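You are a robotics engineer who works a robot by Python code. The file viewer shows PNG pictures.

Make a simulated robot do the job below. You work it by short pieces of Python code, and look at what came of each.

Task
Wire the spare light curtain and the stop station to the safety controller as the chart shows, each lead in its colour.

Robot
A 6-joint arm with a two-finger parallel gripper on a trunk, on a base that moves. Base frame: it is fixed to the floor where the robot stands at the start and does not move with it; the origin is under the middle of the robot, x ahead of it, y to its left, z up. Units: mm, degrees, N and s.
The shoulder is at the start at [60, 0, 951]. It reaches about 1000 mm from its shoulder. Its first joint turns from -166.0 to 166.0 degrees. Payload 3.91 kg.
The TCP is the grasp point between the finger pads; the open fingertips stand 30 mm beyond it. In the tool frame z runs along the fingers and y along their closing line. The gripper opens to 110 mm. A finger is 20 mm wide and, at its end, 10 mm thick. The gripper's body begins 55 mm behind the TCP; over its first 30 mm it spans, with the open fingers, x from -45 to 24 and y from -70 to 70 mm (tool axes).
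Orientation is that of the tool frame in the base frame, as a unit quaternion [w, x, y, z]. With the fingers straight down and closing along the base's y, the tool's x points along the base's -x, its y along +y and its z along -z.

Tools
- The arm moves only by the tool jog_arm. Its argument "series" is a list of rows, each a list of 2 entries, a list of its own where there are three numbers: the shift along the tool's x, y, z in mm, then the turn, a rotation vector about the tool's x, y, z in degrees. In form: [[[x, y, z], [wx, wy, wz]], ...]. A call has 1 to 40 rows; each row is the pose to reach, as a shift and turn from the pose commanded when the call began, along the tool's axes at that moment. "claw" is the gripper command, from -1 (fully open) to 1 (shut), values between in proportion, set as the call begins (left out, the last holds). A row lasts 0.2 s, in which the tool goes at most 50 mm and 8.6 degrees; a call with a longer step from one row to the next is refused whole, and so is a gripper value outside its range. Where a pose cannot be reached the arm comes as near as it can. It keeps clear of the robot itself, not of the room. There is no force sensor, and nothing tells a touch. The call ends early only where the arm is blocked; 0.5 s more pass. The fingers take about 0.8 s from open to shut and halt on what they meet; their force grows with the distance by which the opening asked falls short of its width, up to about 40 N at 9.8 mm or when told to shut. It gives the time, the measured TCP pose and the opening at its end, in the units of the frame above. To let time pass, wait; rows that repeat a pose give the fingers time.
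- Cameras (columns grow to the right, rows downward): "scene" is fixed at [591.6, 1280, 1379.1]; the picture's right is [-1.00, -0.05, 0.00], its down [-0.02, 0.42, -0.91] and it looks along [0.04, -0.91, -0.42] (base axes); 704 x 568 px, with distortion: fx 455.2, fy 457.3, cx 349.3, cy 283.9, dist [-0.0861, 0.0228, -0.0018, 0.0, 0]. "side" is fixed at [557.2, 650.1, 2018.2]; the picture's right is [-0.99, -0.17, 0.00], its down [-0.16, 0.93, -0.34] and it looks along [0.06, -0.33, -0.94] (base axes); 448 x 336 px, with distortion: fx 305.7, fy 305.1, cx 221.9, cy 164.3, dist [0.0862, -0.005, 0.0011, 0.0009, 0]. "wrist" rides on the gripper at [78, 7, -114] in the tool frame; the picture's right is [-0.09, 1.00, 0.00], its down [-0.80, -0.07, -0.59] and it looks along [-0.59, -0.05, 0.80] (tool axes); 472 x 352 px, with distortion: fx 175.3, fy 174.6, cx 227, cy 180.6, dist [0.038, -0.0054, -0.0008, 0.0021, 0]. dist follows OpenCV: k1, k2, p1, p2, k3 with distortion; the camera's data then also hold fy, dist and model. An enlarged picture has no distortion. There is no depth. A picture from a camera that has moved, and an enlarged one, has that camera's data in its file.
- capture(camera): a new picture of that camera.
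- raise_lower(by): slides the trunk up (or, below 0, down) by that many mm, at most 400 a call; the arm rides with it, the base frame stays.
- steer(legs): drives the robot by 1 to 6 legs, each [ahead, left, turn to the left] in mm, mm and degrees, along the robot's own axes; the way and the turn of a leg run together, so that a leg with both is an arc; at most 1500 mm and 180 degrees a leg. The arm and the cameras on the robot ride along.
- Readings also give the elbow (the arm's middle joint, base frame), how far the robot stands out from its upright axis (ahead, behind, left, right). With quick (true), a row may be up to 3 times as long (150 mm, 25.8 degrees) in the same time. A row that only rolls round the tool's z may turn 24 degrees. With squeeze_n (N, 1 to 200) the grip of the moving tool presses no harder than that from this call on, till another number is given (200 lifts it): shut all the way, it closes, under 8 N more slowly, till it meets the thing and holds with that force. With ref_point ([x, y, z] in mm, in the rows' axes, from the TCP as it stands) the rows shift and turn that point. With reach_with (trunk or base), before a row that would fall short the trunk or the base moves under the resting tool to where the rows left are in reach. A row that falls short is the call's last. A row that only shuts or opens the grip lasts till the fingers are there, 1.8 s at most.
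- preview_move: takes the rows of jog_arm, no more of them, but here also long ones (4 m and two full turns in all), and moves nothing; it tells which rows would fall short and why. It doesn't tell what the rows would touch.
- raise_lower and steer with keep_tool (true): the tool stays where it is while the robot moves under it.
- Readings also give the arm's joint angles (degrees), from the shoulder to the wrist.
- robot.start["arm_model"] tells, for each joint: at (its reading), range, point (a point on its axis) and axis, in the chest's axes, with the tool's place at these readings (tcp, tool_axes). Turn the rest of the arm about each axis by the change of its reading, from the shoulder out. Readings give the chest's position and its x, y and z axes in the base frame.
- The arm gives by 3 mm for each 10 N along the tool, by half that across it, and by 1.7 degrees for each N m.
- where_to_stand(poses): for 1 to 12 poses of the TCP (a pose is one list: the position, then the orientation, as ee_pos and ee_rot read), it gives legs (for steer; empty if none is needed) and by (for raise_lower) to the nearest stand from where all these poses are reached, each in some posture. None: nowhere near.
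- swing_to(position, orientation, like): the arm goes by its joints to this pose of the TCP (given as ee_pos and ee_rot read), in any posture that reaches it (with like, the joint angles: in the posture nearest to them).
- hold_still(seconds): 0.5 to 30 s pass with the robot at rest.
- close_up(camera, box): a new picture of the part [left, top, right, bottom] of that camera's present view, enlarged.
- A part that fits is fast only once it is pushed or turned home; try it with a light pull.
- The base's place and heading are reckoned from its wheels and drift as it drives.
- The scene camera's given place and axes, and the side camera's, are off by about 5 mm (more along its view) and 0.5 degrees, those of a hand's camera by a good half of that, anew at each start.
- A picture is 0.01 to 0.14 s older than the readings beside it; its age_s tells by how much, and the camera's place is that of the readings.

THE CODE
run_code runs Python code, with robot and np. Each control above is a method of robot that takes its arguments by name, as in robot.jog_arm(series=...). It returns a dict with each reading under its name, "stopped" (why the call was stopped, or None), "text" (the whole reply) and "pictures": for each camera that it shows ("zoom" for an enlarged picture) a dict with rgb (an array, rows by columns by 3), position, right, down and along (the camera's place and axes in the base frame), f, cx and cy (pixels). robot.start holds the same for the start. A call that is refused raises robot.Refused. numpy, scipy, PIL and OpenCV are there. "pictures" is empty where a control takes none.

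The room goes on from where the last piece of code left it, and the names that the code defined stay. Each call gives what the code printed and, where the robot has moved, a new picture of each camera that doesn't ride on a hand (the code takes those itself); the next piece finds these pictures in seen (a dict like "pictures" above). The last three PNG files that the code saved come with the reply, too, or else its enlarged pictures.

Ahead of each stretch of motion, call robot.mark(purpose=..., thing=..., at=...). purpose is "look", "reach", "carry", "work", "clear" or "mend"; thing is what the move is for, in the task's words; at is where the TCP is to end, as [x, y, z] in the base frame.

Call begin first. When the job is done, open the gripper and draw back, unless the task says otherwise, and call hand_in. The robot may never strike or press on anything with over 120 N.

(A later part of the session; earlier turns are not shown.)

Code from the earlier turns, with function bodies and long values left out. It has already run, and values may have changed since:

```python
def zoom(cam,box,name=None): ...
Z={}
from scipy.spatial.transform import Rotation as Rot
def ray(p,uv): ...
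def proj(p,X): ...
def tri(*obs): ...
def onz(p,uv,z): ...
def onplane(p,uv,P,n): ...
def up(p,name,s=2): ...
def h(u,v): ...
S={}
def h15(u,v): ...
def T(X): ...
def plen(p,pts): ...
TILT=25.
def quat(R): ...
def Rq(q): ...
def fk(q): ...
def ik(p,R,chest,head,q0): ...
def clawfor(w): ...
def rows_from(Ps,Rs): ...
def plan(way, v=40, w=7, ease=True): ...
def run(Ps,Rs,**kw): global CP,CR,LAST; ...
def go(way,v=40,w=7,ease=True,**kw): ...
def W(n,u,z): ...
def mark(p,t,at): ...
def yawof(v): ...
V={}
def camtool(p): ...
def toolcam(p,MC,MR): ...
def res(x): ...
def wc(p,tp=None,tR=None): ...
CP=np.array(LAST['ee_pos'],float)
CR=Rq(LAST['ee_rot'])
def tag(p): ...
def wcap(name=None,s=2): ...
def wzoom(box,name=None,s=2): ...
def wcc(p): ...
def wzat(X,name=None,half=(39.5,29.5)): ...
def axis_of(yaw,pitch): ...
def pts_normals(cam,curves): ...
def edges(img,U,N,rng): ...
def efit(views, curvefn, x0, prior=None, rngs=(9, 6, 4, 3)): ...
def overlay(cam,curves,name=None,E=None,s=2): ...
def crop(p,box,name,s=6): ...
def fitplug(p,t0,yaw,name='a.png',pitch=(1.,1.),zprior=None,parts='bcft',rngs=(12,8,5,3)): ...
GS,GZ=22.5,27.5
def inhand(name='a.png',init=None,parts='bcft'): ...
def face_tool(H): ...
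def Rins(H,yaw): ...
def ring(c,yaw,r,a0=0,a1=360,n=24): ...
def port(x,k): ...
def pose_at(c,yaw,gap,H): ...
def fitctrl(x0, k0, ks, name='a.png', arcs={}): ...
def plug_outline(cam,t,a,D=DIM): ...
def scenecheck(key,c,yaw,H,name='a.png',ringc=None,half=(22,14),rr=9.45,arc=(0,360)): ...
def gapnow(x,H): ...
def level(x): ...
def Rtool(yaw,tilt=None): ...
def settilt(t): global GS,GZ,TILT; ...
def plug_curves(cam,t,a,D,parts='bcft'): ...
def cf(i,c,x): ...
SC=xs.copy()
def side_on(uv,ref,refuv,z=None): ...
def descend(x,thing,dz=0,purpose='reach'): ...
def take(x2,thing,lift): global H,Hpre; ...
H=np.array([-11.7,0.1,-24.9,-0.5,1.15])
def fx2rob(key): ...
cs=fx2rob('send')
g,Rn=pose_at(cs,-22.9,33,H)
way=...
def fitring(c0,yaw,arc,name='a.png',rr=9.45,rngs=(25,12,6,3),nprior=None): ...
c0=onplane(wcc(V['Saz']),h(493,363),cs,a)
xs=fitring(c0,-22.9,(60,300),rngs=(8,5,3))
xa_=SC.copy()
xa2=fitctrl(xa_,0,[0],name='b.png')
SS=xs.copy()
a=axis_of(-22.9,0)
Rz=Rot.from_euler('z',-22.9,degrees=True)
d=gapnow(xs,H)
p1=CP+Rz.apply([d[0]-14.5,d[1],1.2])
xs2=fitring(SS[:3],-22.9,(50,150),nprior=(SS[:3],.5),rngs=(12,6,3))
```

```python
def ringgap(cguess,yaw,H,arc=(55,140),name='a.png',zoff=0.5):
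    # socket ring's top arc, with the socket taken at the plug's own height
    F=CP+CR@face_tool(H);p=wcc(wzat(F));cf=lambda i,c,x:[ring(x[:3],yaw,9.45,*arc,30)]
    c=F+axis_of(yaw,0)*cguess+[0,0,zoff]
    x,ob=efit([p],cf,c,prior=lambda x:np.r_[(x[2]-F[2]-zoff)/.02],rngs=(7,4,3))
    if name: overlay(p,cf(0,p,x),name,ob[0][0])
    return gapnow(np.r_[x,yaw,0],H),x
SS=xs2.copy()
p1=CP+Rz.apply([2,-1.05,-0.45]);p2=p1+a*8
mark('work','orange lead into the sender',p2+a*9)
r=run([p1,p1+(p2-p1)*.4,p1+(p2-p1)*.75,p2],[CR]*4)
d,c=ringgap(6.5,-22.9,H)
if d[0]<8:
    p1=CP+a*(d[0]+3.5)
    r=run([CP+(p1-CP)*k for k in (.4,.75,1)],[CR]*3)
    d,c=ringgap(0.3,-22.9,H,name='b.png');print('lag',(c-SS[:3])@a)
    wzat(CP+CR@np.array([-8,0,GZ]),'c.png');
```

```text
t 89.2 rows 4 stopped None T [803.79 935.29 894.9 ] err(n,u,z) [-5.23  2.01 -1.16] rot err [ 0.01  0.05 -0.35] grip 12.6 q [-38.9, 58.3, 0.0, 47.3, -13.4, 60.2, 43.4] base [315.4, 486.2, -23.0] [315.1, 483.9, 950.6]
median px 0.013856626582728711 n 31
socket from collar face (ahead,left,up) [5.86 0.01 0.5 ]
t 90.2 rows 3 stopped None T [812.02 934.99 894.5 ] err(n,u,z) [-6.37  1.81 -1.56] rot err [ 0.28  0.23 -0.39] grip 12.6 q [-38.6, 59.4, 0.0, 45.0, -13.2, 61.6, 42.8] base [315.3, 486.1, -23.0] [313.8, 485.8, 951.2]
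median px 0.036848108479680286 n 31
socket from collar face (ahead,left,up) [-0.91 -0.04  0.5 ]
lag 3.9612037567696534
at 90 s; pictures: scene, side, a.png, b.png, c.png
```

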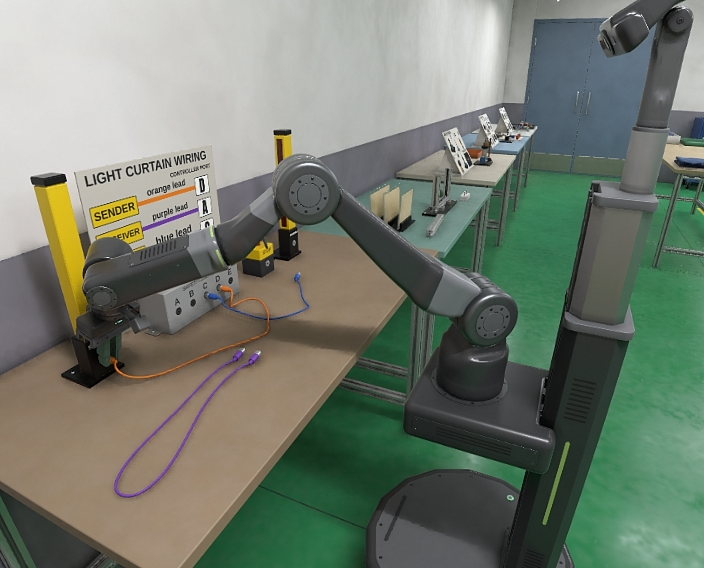

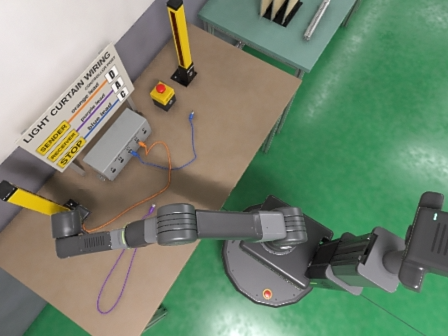

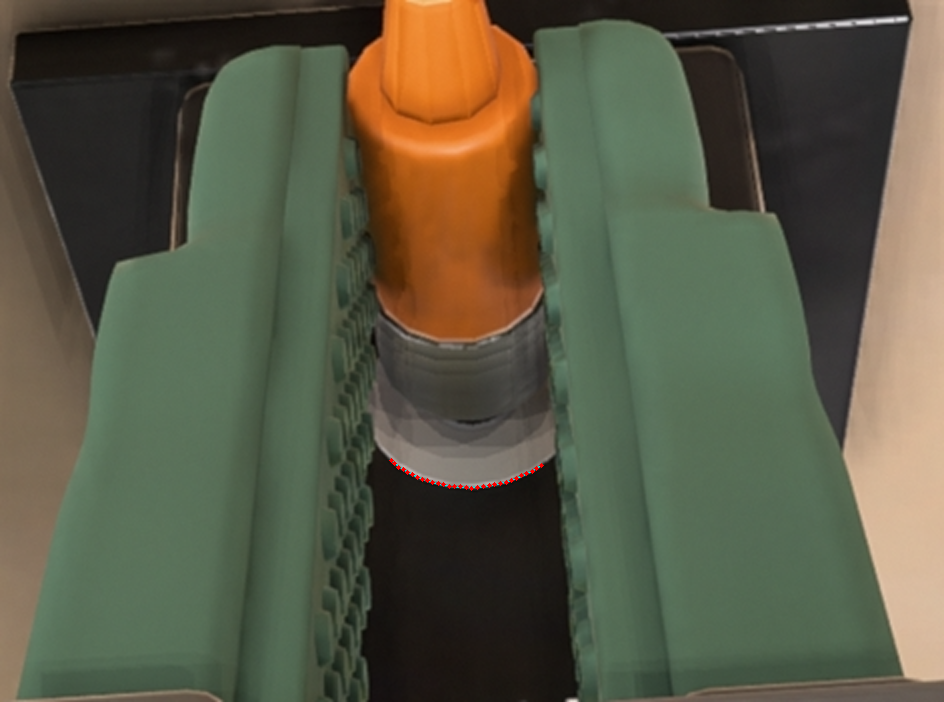

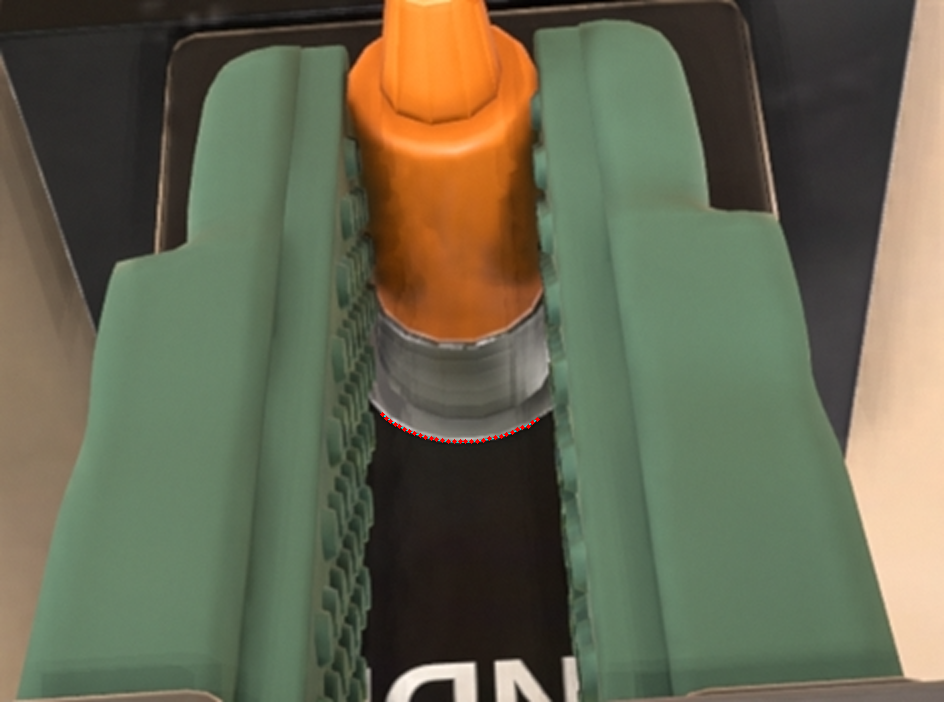

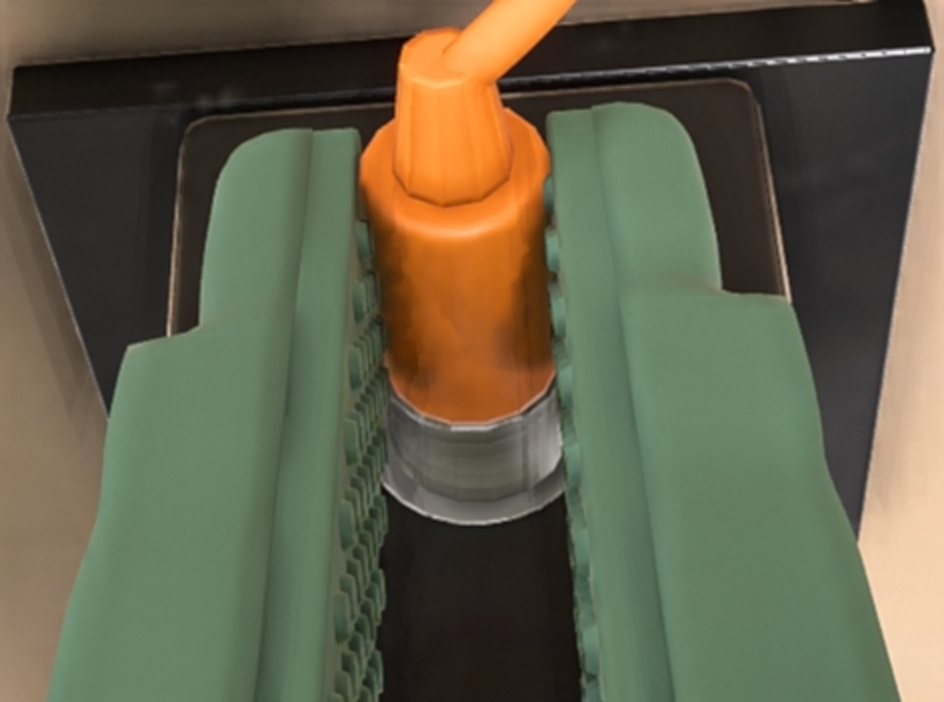

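```python
p1=CP-a*6.8
mark('work','orange lead in the sender: light pull',p1)
r=run([CP+(p1-CP)*k for k in (.5,.85,1)],[CR]*3)
d,c=ringgap(-0.7,-22.9,H,name='b.png');print('lag',(c-SS[:3])@a)
Z['d20']=zoom('side',[155,90,229,146]);up(Z['d20'],'a.png')
Z['s20']=zoom('scene',[235,235,352,329]);up(Z['s20'],'c.png',1.5)
```

```text
t 91.1 rows 3 stopped None T [811.69 934.75 894.1 ] err(n,u,z) [ 0.1   1.5  -1.96] rot err [ 0.02 -0.43 -0.44] grip 12.6 q [-38.8, 58.6, 0.0, 46.7, -13.8, 59.9, 43.4] base [315.7, 486.1, -23.0] [315.7, 485.2, 950.1]
median px 0.02508858255247979 n 31
socket from collar face (ahead,left,up) [-0.68  0.06  0.5 ]
lag -2.605422880036365
at 91 s; pictures: scene, side, b.png, a.png, c.png
```

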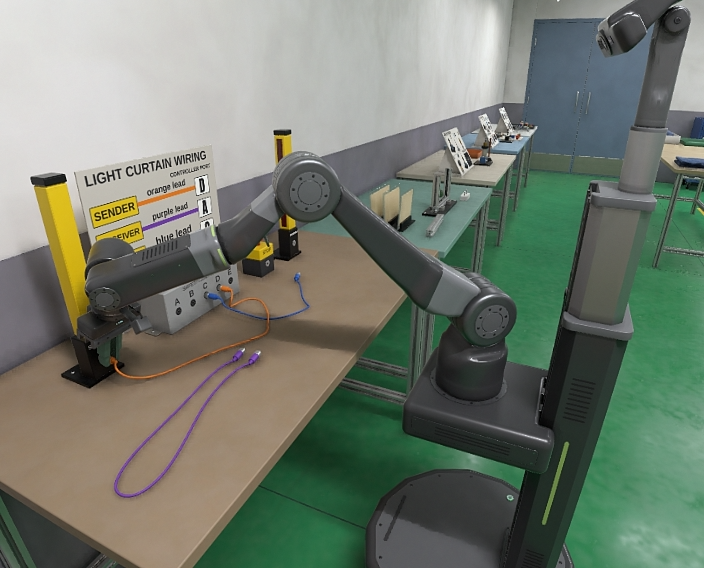

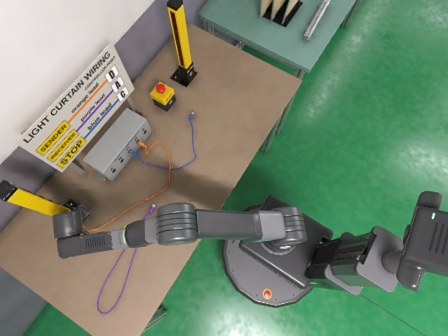

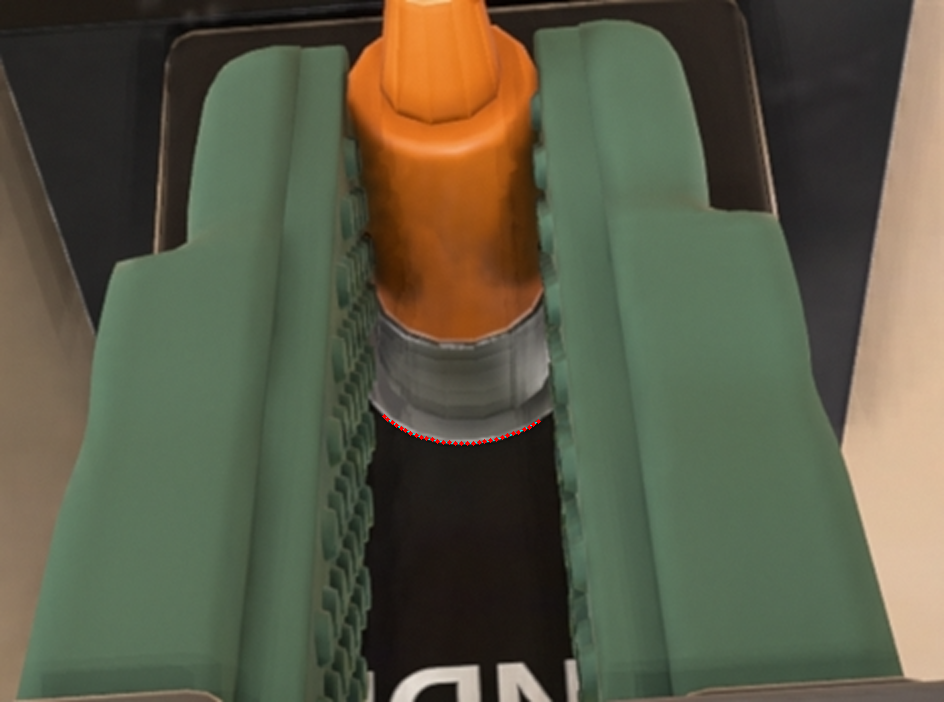

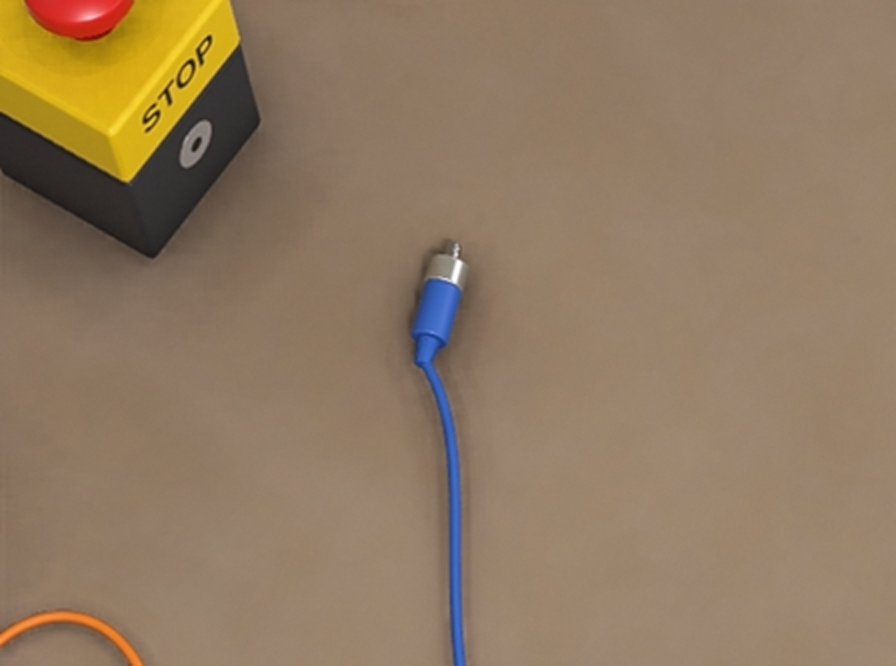

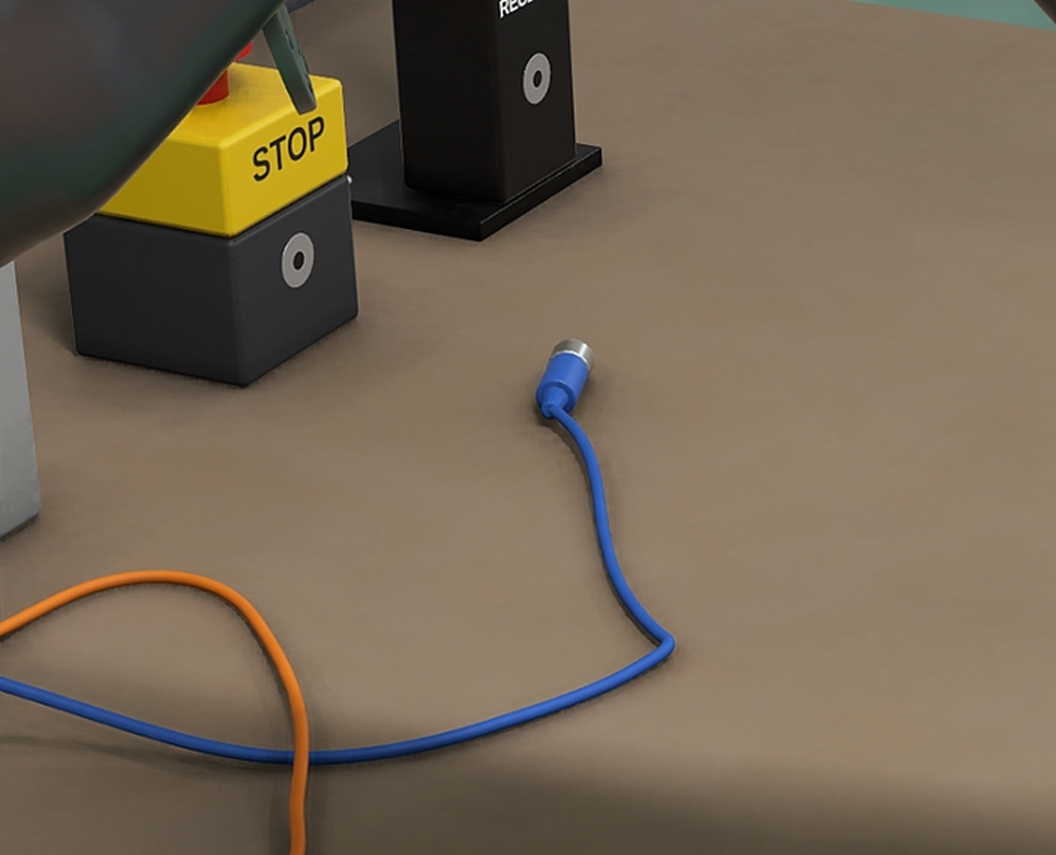

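```python
tb,e=tri((Z['s20'],h15(550,410)),(Z['d20'],h(423,361)))
fb=tb+onz(Z['d20'],h(455,240),tb[2])-onz(Z['d20'],h(423,361),tb[2]);print(T(tb),e,T(fb),yawof(fb-tb)+22.3,np.linalg.norm(fb-tb))
yaw=yawof(fb-tb);tb[2]=826.5;R1=Rtool(yaw);g=tb+axis_of(yaw,1)*GS-R1[:,2]*GZ+[0,0,26]
mark('clear','orange lead in the sender',CP+a*2)
r=run([CP+a*2],[CR],claw=clawfor(30))
mark('reach','blue lead',g)
way=[(CP+[0,0,35]-a*14,CR),(W(735,820,965),Rtool(-32)),(W(700,520,965),Rtool(-68)),(g+W(-2,14,28),Rtool(yaw+4)),(g,R1)]
r=go(way,v=44,w=8)
V['b1a']=wzat(tb+axis_of(yaw,0)*20,'a.png')
def locate(p,t,yaw,name='b.png'):
    x=fitplug(p,t,yaw,None,pitch=(1.2,.5),parts='bc',zprior=(826.5,.7),rngs=(30,20,10,6))
    x=fitplug(p,x[:3],x[3],None,pitch=(1.2,.7),parts='bcfr',rngs=(8,5,3))
    x=fitplug(p,x[:3],x[3],name,pitch=(1.2,.7),parts='bcfrt',rngs=(3,2));print(x,T(x[:3]));return x
x=locate(V['b1a'],tb,yaw)
zoom('scene',[55,315,155,395],'c.png');
```

```text
[727.39 352.79 821.3 ] [5.99, 5.99] [745.45 304.61 821.3 ] -69.44594202658598 51.45443191944191
t 91.9 rows 1 stopped None T [810.61 935.28 894.5 ] err(n,u,z) [-2.98  2.05 -1.56] rot err [ 0.22  0.11 -0.61] grip 30.5 q [-38.8, 58.9, 0.0, 45.9, -13.5, 61.0, 43.1] base [315.2, 486.2, -23.0] [314.9, 484.8, 951.3]
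t 96.4 rows 18 stopped None T [729.89 343.37 878.4 ] err(n,u,z) [-1.82  2.14  0.92] rot err [-0.04  0.13 -0.34] grip 30.5 q [9.2, 45.3, 0.0, 78.0, -23.0, 48.5, 73.1] base [315.4, 486.1, -23.0] [314.9, 484.3, 950.9]
median px 0.017380166186586467 n 41
median px 0.21590750535960224 n 67
median px 0.182016168543501 n 80
[807.66  50.59 826.64 -93.41   1.37] [728.04 353.3  826.64]
at 96 s; pictures: scene, side, a.png, b.png, c.png
```

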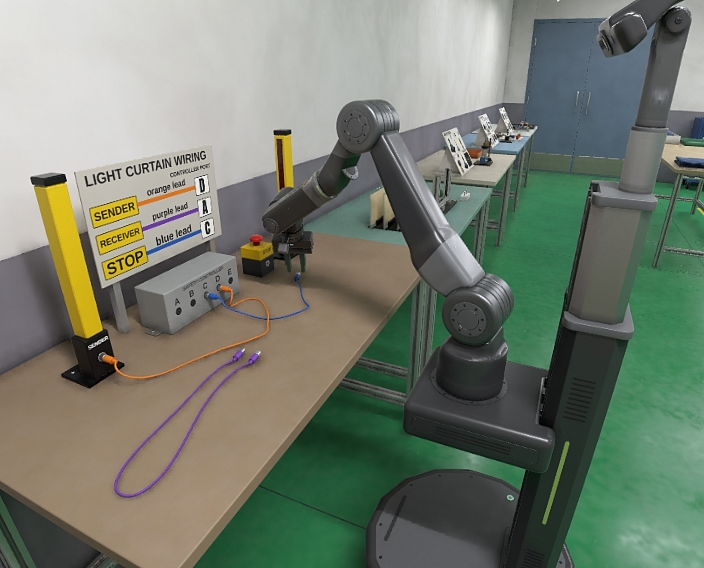

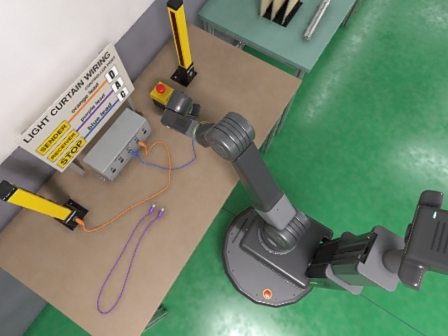

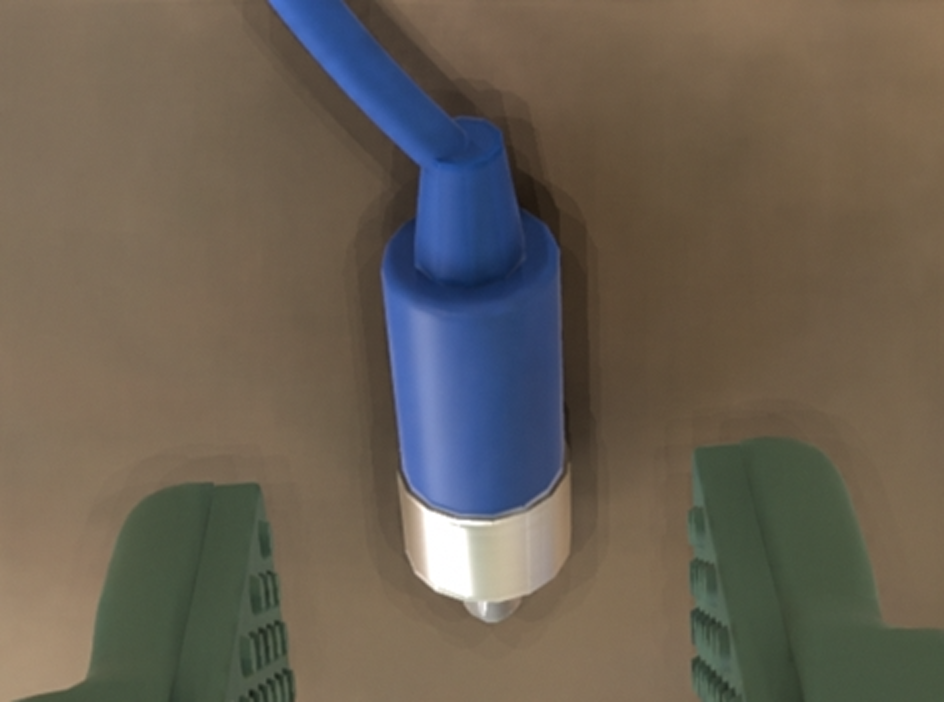

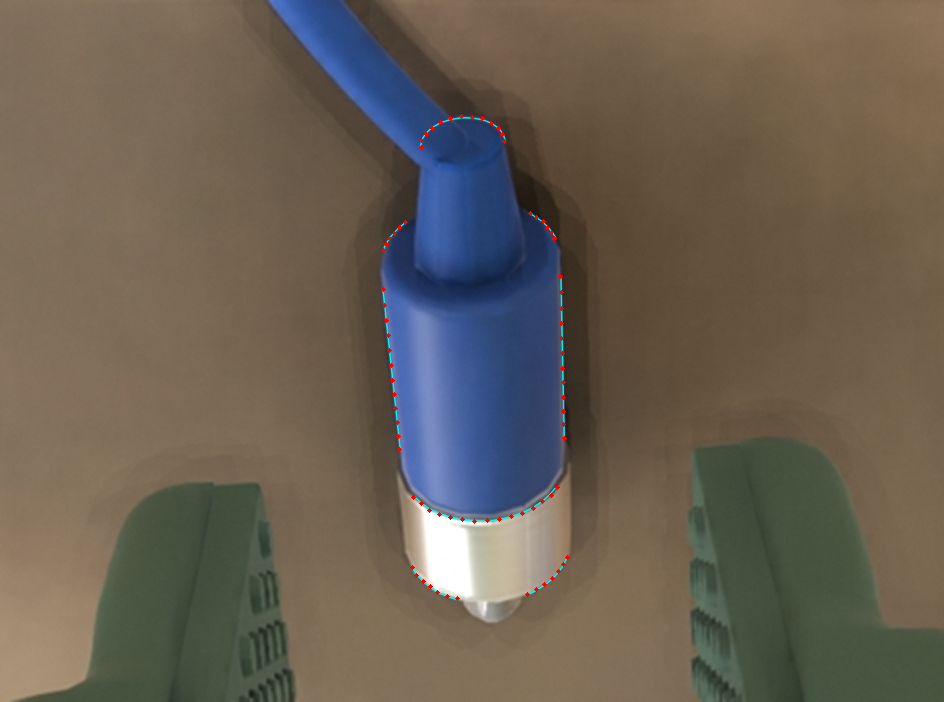

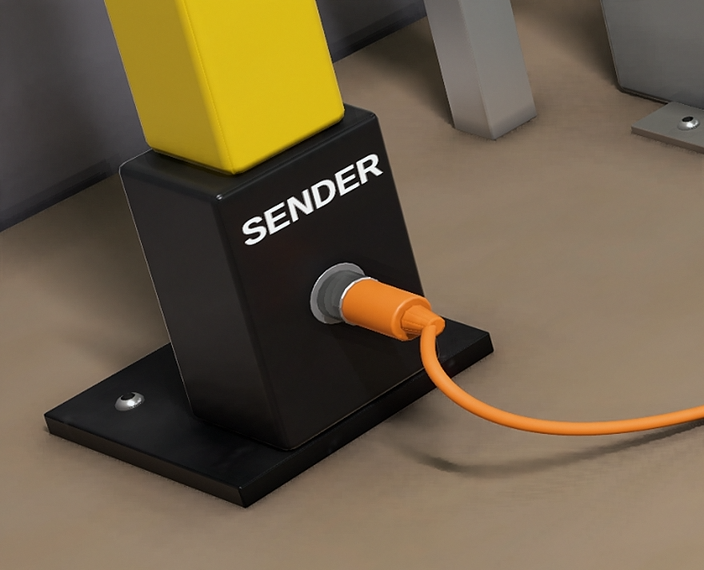

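```python
x2=descend(x,'blue lead',-0.2)
take(x2,'blue lead to the stop station',W(3,0,20))
```

```text
t 97.8 rows 5 stopped None T [731.18 342.6  851.5 ] err(n,u,z) [-0.86  0.97 -0.06] rot err [ 0.02 -0.22 -0.2 ] grip 30.4 q [9.2, 47.8, 0.0, 78.8, -25.1, 46.1, 77.4] base [315.4, 486.1, -23.0] [314.7, 484.4, 950.9]
median px 0.07779807186291375 n 67
median px 0.1472021550127965 n 80
[807.69  52.24 826.91 -93.11   0.87] grasp point in tool [ 1.45  0.04 25.36] level [-13.98  -0.06 -24.65   0.29   0.87]
t 98.8 rows 1 stopped None T [731.64 342.79 852.4 ] err(n,u,z) [-0.4   1.16  0.84] rot err [ 0.01 -0.38 -0.2 ] grip 13.2 q [9.1, 47.8, 0.0, 78.7, -25.1, 46.1, 77.5] base [315.5, 486.1, -23.0] [314.9, 484.3, 950.9]
t 99.8 rows 3 stopped None T [734.44 343.61 869.9 ] err(n,u,z) [-0.6   1.98 -1.66] rot err [ 0.09 -0.3  -0.21] grip 13.2 q [8.9, 46.5, 0.0, 77.3, -24.0, 48.7, 76.0] base [315.4, 486.1, -23.0] [314.8, 484.4, 950.9]
median px 0.459091703349919 n 79
in hand (level tool frame): tail [-11.6   -0.54 -26.69] yaw,pitch [0.81 2.23] collar face [ 30.27   0.05 -25.06]
at 100 s; pictures: scene, side, a.png, b.png
```

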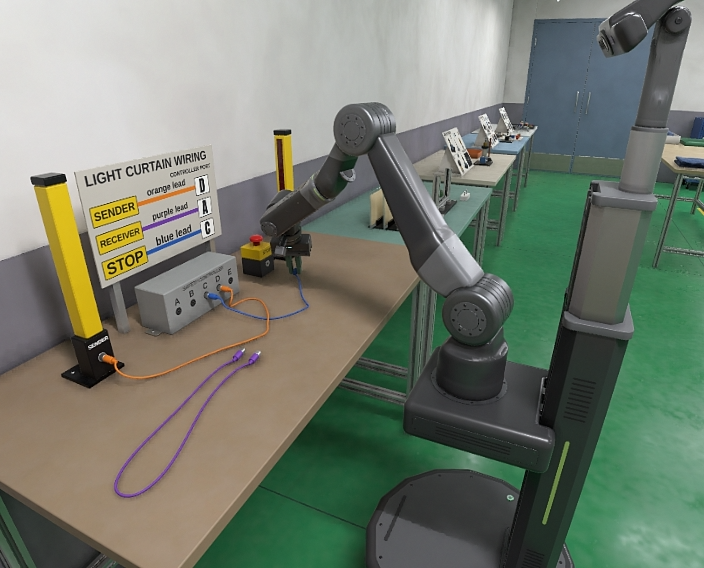

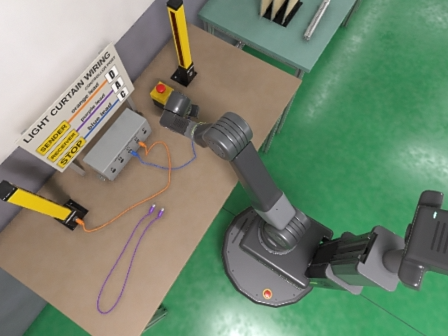

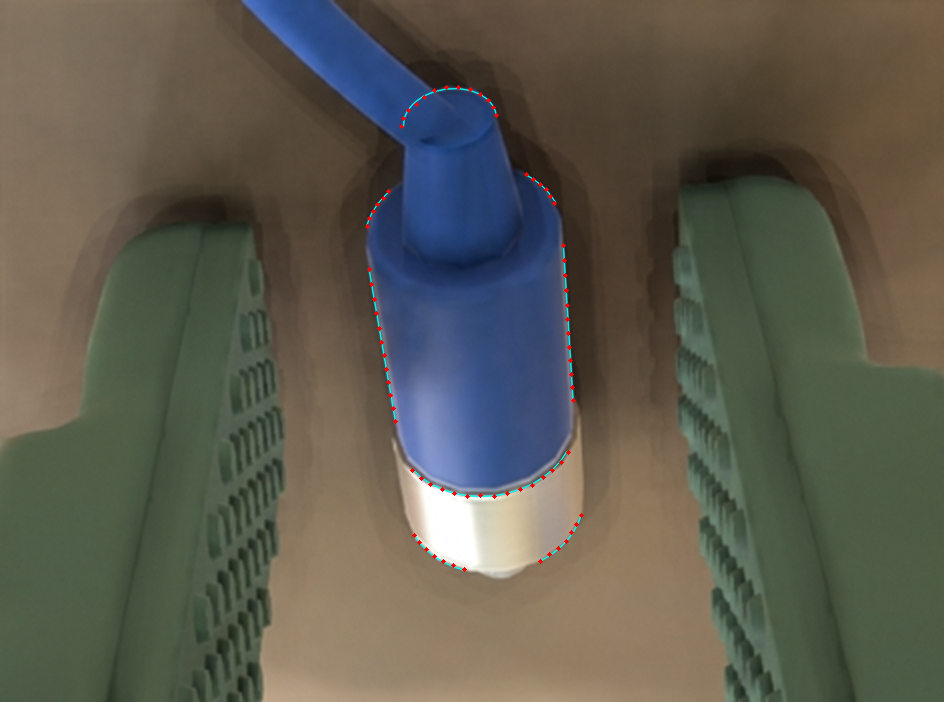

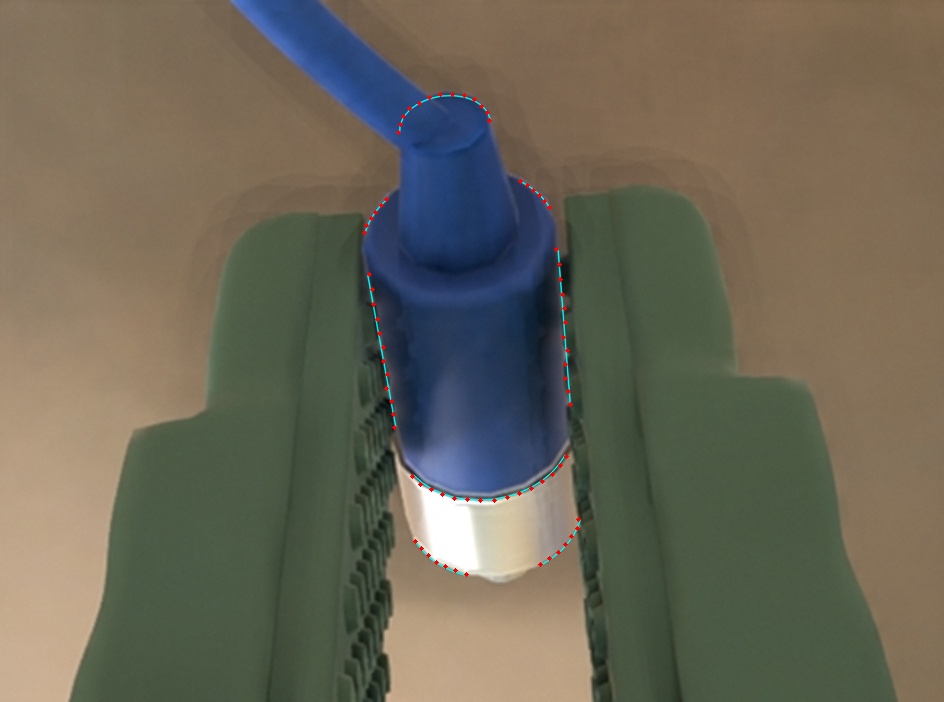

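```python
H=np.array([-13.6,-0.5,-24.4,0.7,1.0])
cs=fx2rob('stop');print(T(cs))
def Rins(H,yaw): return Rtool(yaw-H[3]*.5,TILT-H[4])
g,Rn=pose_at(cs,-22.9,32,H);print(T(g))
mark('carry','blue lead to the stop station',g)
way=[(W(752,337,878),Rtool(-52,19.5)),(g,Rn)]
r=go(way,v=20,w=7.5)
V['Ta']=wcap(None);V['Taz']=wzat(cs,'b.png')
xs=fitring(cs,-22.9,(60,300));print(xs,T(xs[:3]));gapnow(xs,H)
scenecheck('stop',xs[:3],xs[3],H,name='c.png',arc=(-80,80))
```

```text
[838.58 332.73 854.87]
[778.71 333.51 879.03]
t 102.7 rows 12 stopped None T [778.05 334.8  877.4 ] err(n,u,z) [-0.66  1.29 -1.63] rot err [-0.2  -0.13 -0.16] grip 13.1 q [15.8, 47.8, 0.0, 67.1, 7.4, 46.9, -20.2] base [315.4, 486.1, -23.0] [314.8, 484.1, 950.9]
median px 0.014873666473490695 n 40
[899.71  -9.7  856.44 -22.9    0.  ] [836.09 332.45 856.44]
socket from collar face (ahead,left,up) [29.52 -0.3   1.57]
median px 0.010808204022085387 n 24
at 103 s; pictures: scene, side, b.png, a.png, c.png
```

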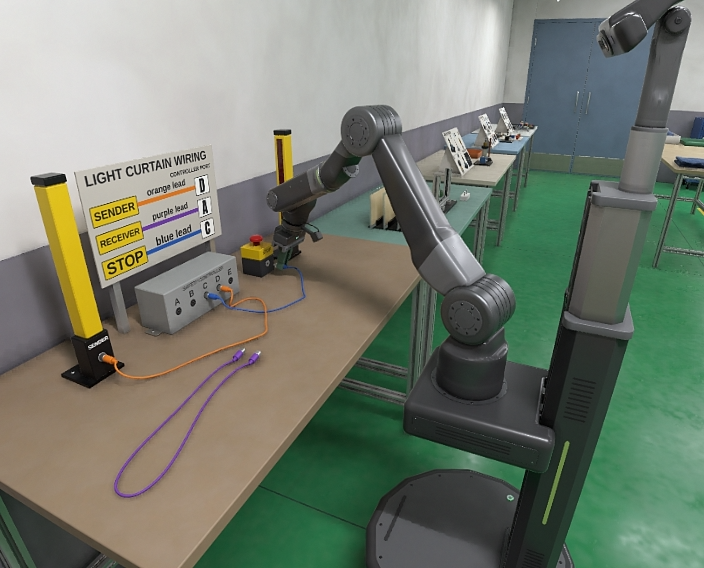

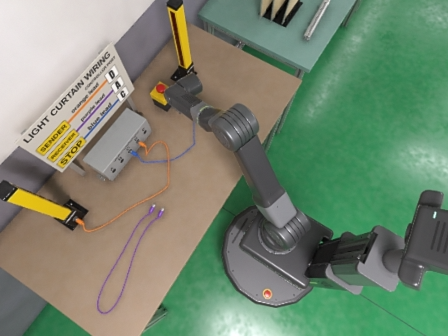

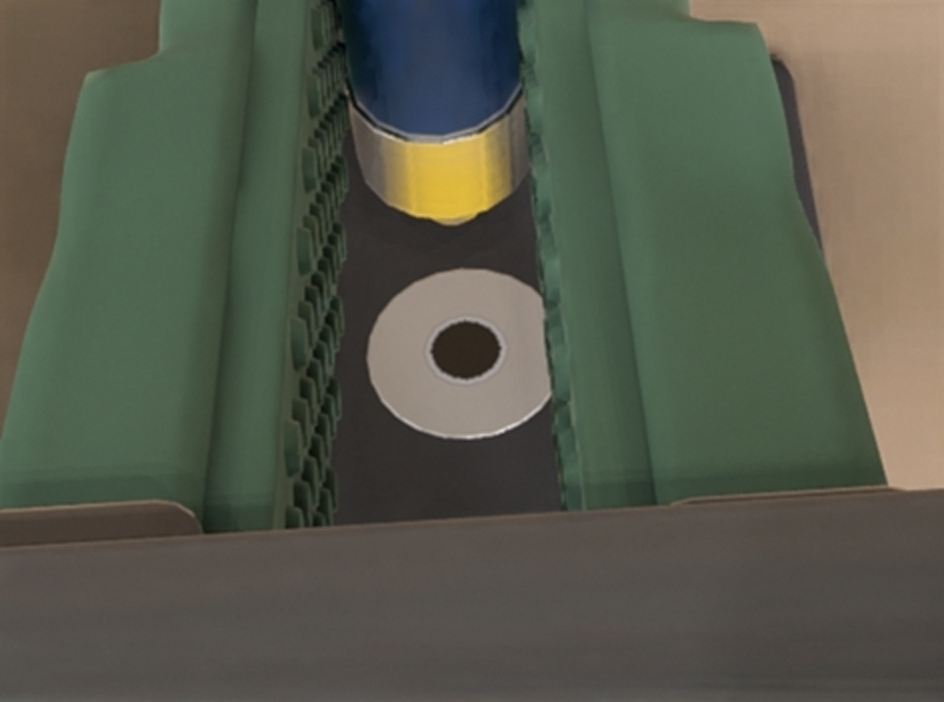

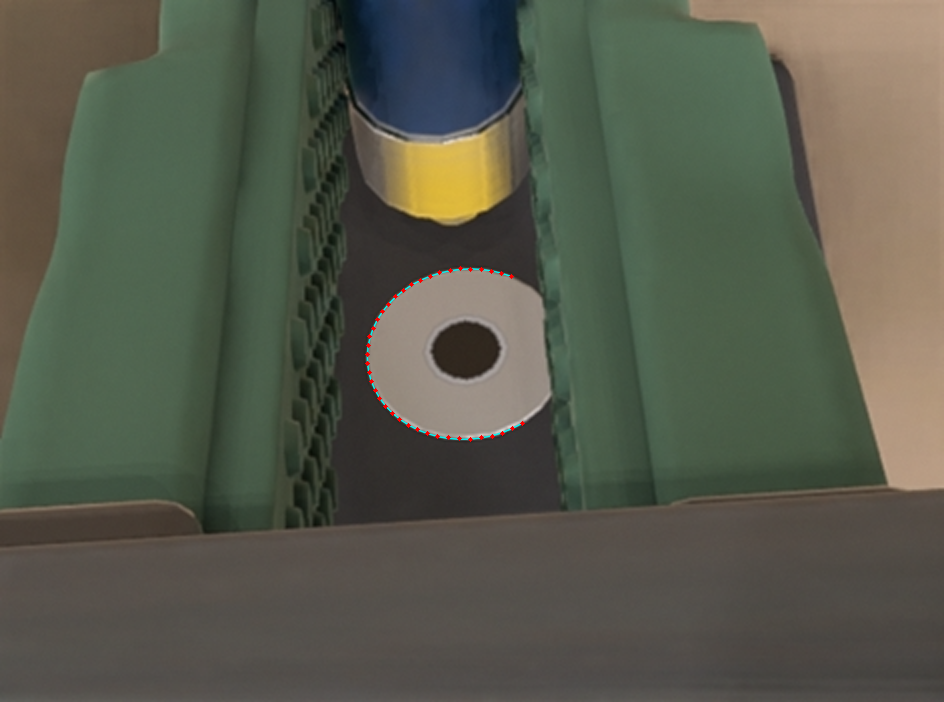

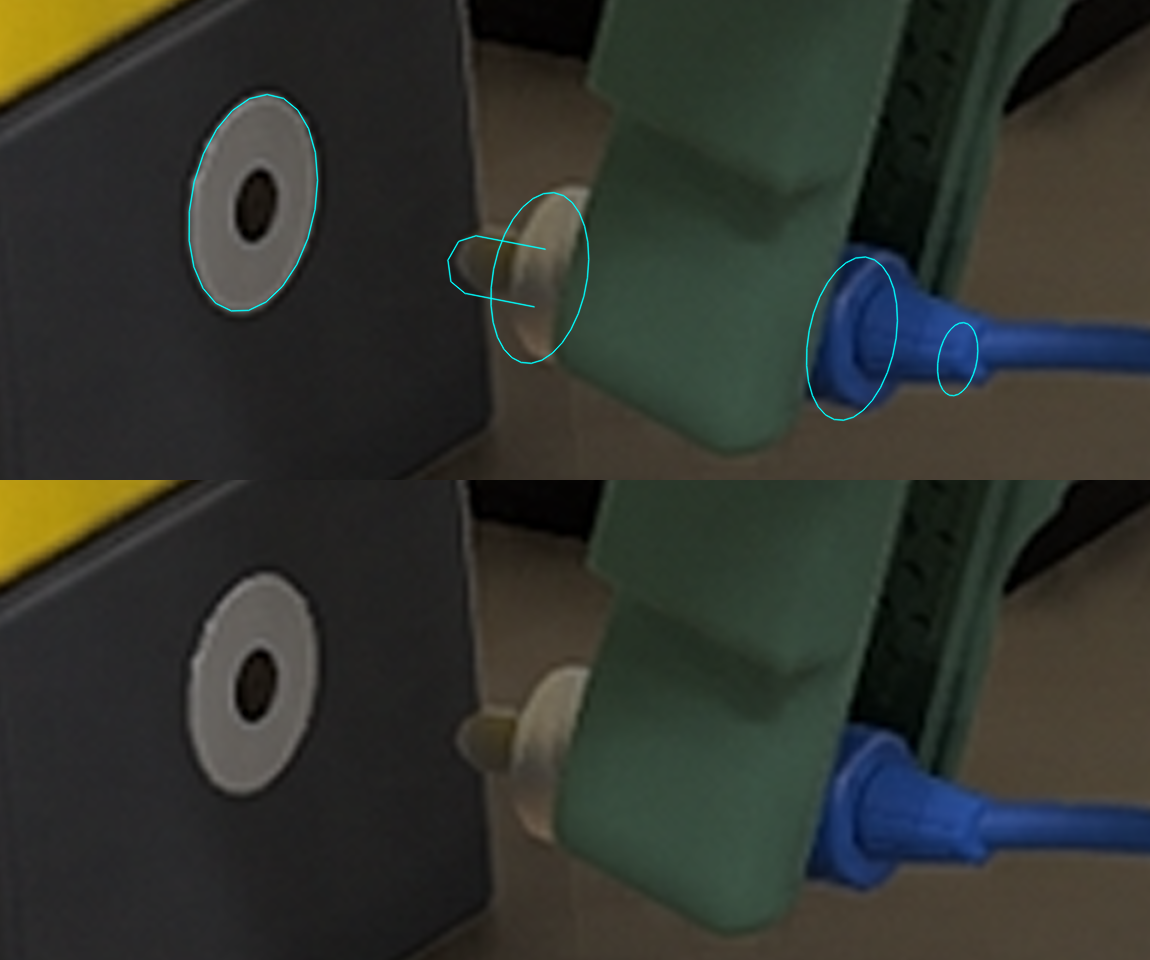

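```python
p1=CP+Rz.apply([31.1-15,-0.3,0.5])
mark('carry','blue lead to the stop station',p1)
ST=xs.copy();ST[:3]+=a*1.55+[0,0,-1.1]
r=go([(p1,CR)],v=9)
xs2=fitring(ST[:3],-22.9,(50,150),rr=9.54,nprior=(ST[:3],.4),rngs=(12,6,3));print(T(xs2[:3]));gapnow(xs2,H)
scenecheck('stop',xs2[:3],xs2[3],H,name='c.png',arc=(-80,80))
```

```text
t 103.4 rows 2 stopped None T [795.11 333.26 879.  ] err(n,u,z) [ 0.3   0.22 -0.53] rot err [-0.2  -0.13 -0.16] grip 13.1 q [15.5, 49.6, 0.0, 63.5, 7.0, 48.6, -19.3] base [315.4, 486.1, -23.0] [315.0, 484.0, 950.9]
median px 0.004822623880903336 n 41
[837.63 333.24 855.04]
socket from collar face (ahead,left,up) [14.95  0.8  -0.33]
median px 0.006708722253115377 n 24
at 103 s; pictures: scene, side, a.png, c.png
```

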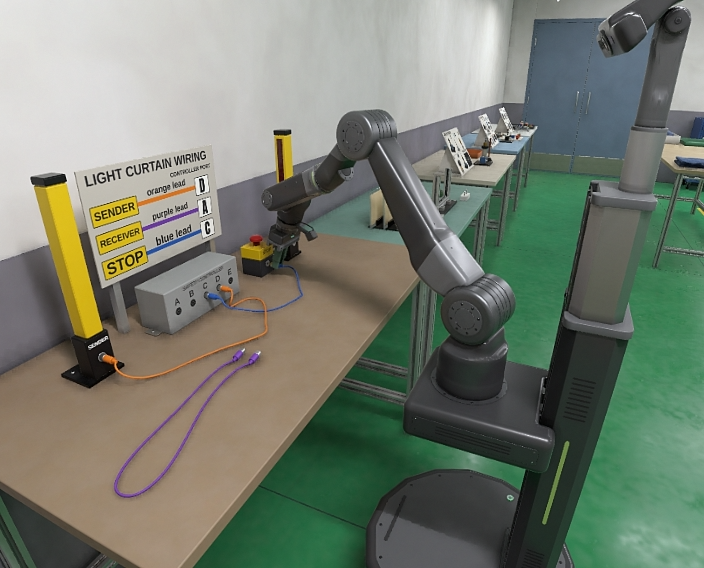

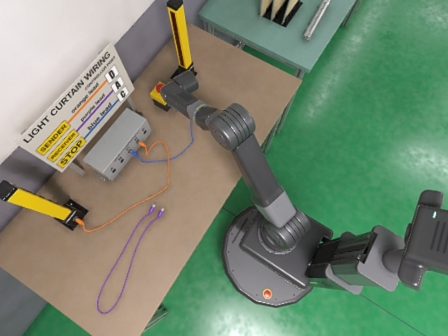

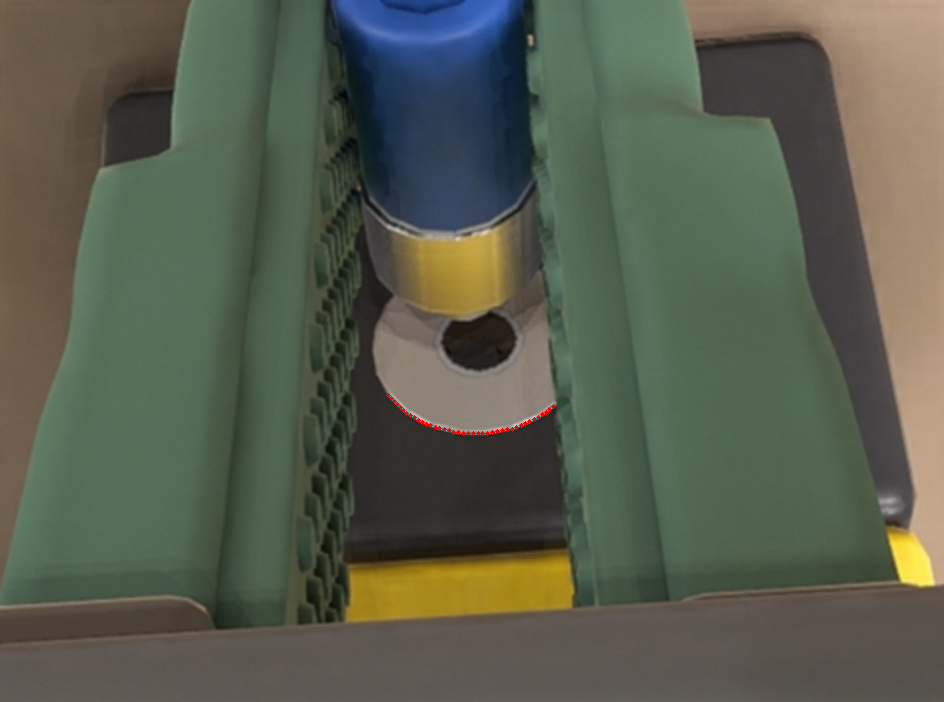

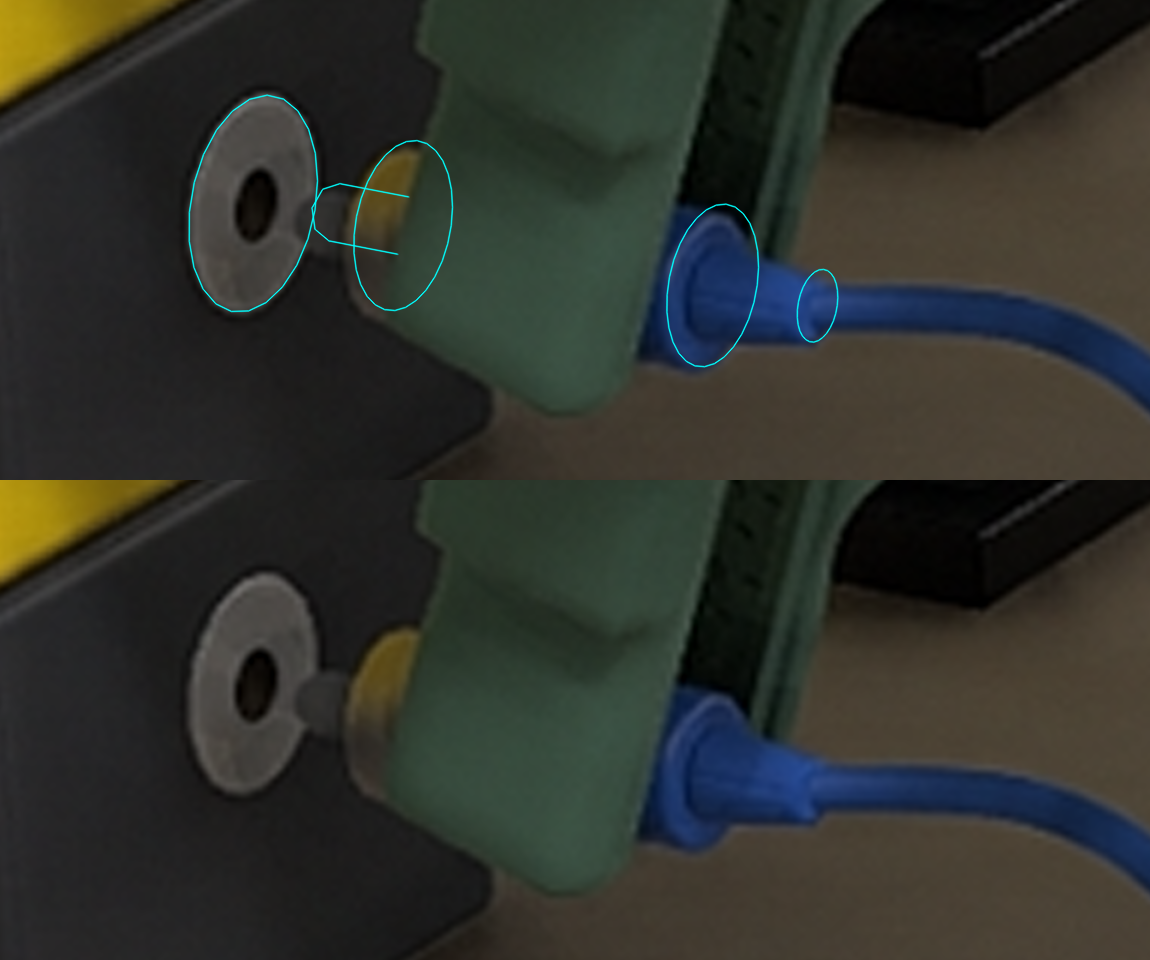

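```python
ST=xs2.copy();ST[:3]+=-a*1+[0,0,.7]
p1=CP+Rz.apply([1.5,0.7,0.3]);p2=p1+a*7.8
mark('work','blue lead into the stop station',p2+a*9)
r=run([p1,p1+(p2-p1)*.4,p1+(p2-p1)*.75,p2],[CR]*4)
d,c=ringgap(6.5,-22.9,H,zoff=0)
if d[0]<8.3:
    p1=CP+a*(d[0]+3.0)
    r=run([CP+(p1-CP)*k for k in (.4,.75,1)],[CR]*3)
    d,c=ringgap(0.3,-22.9,H,name='b.png',zoff=0);print('lag',(c-ST[:3])@a)
zoom('scene',[225,205,325,290],'c.png');
```

```text
t 104.5 rows 4 stopped None T [803.16 334.19 878.4 ] err(n,u,z) [-0.95  0.54 -1.43] rot err [-0.25  0.12 -0.04] grip 13.1 q [15.1, 50.4, 0.0, 61.9, 6.6, 49.6, -18.6] base [315.4, 486.1, -23.0] [314.5, 484.1, 950.9]
median px 0.021557615950047848 n 31
socket from collar face (ahead,left,up) [6.27 0.01 0.  ]
t 105.6 rows 3 stopped None T [809.88 334.67 879.7 ] err(n,u,z) [-3.5   1.12 -0.13] rot err [-0.17  0.48  0.03] grip 13.1 q [14.9, 51.3, 0.0, 60.0, 6.2, 50.8, -18.0] base [315.3, 486.2, -23.0] [312.6, 483.8, 951.1]
median px 0.06027767685224249 n 31
socket from collar face (ahead,left,up) [-0.64 -0.04  0.  ]
lag 3.9859272341109517
at 106 s; pictures: scene, side, a.png, b.png, c.png
```

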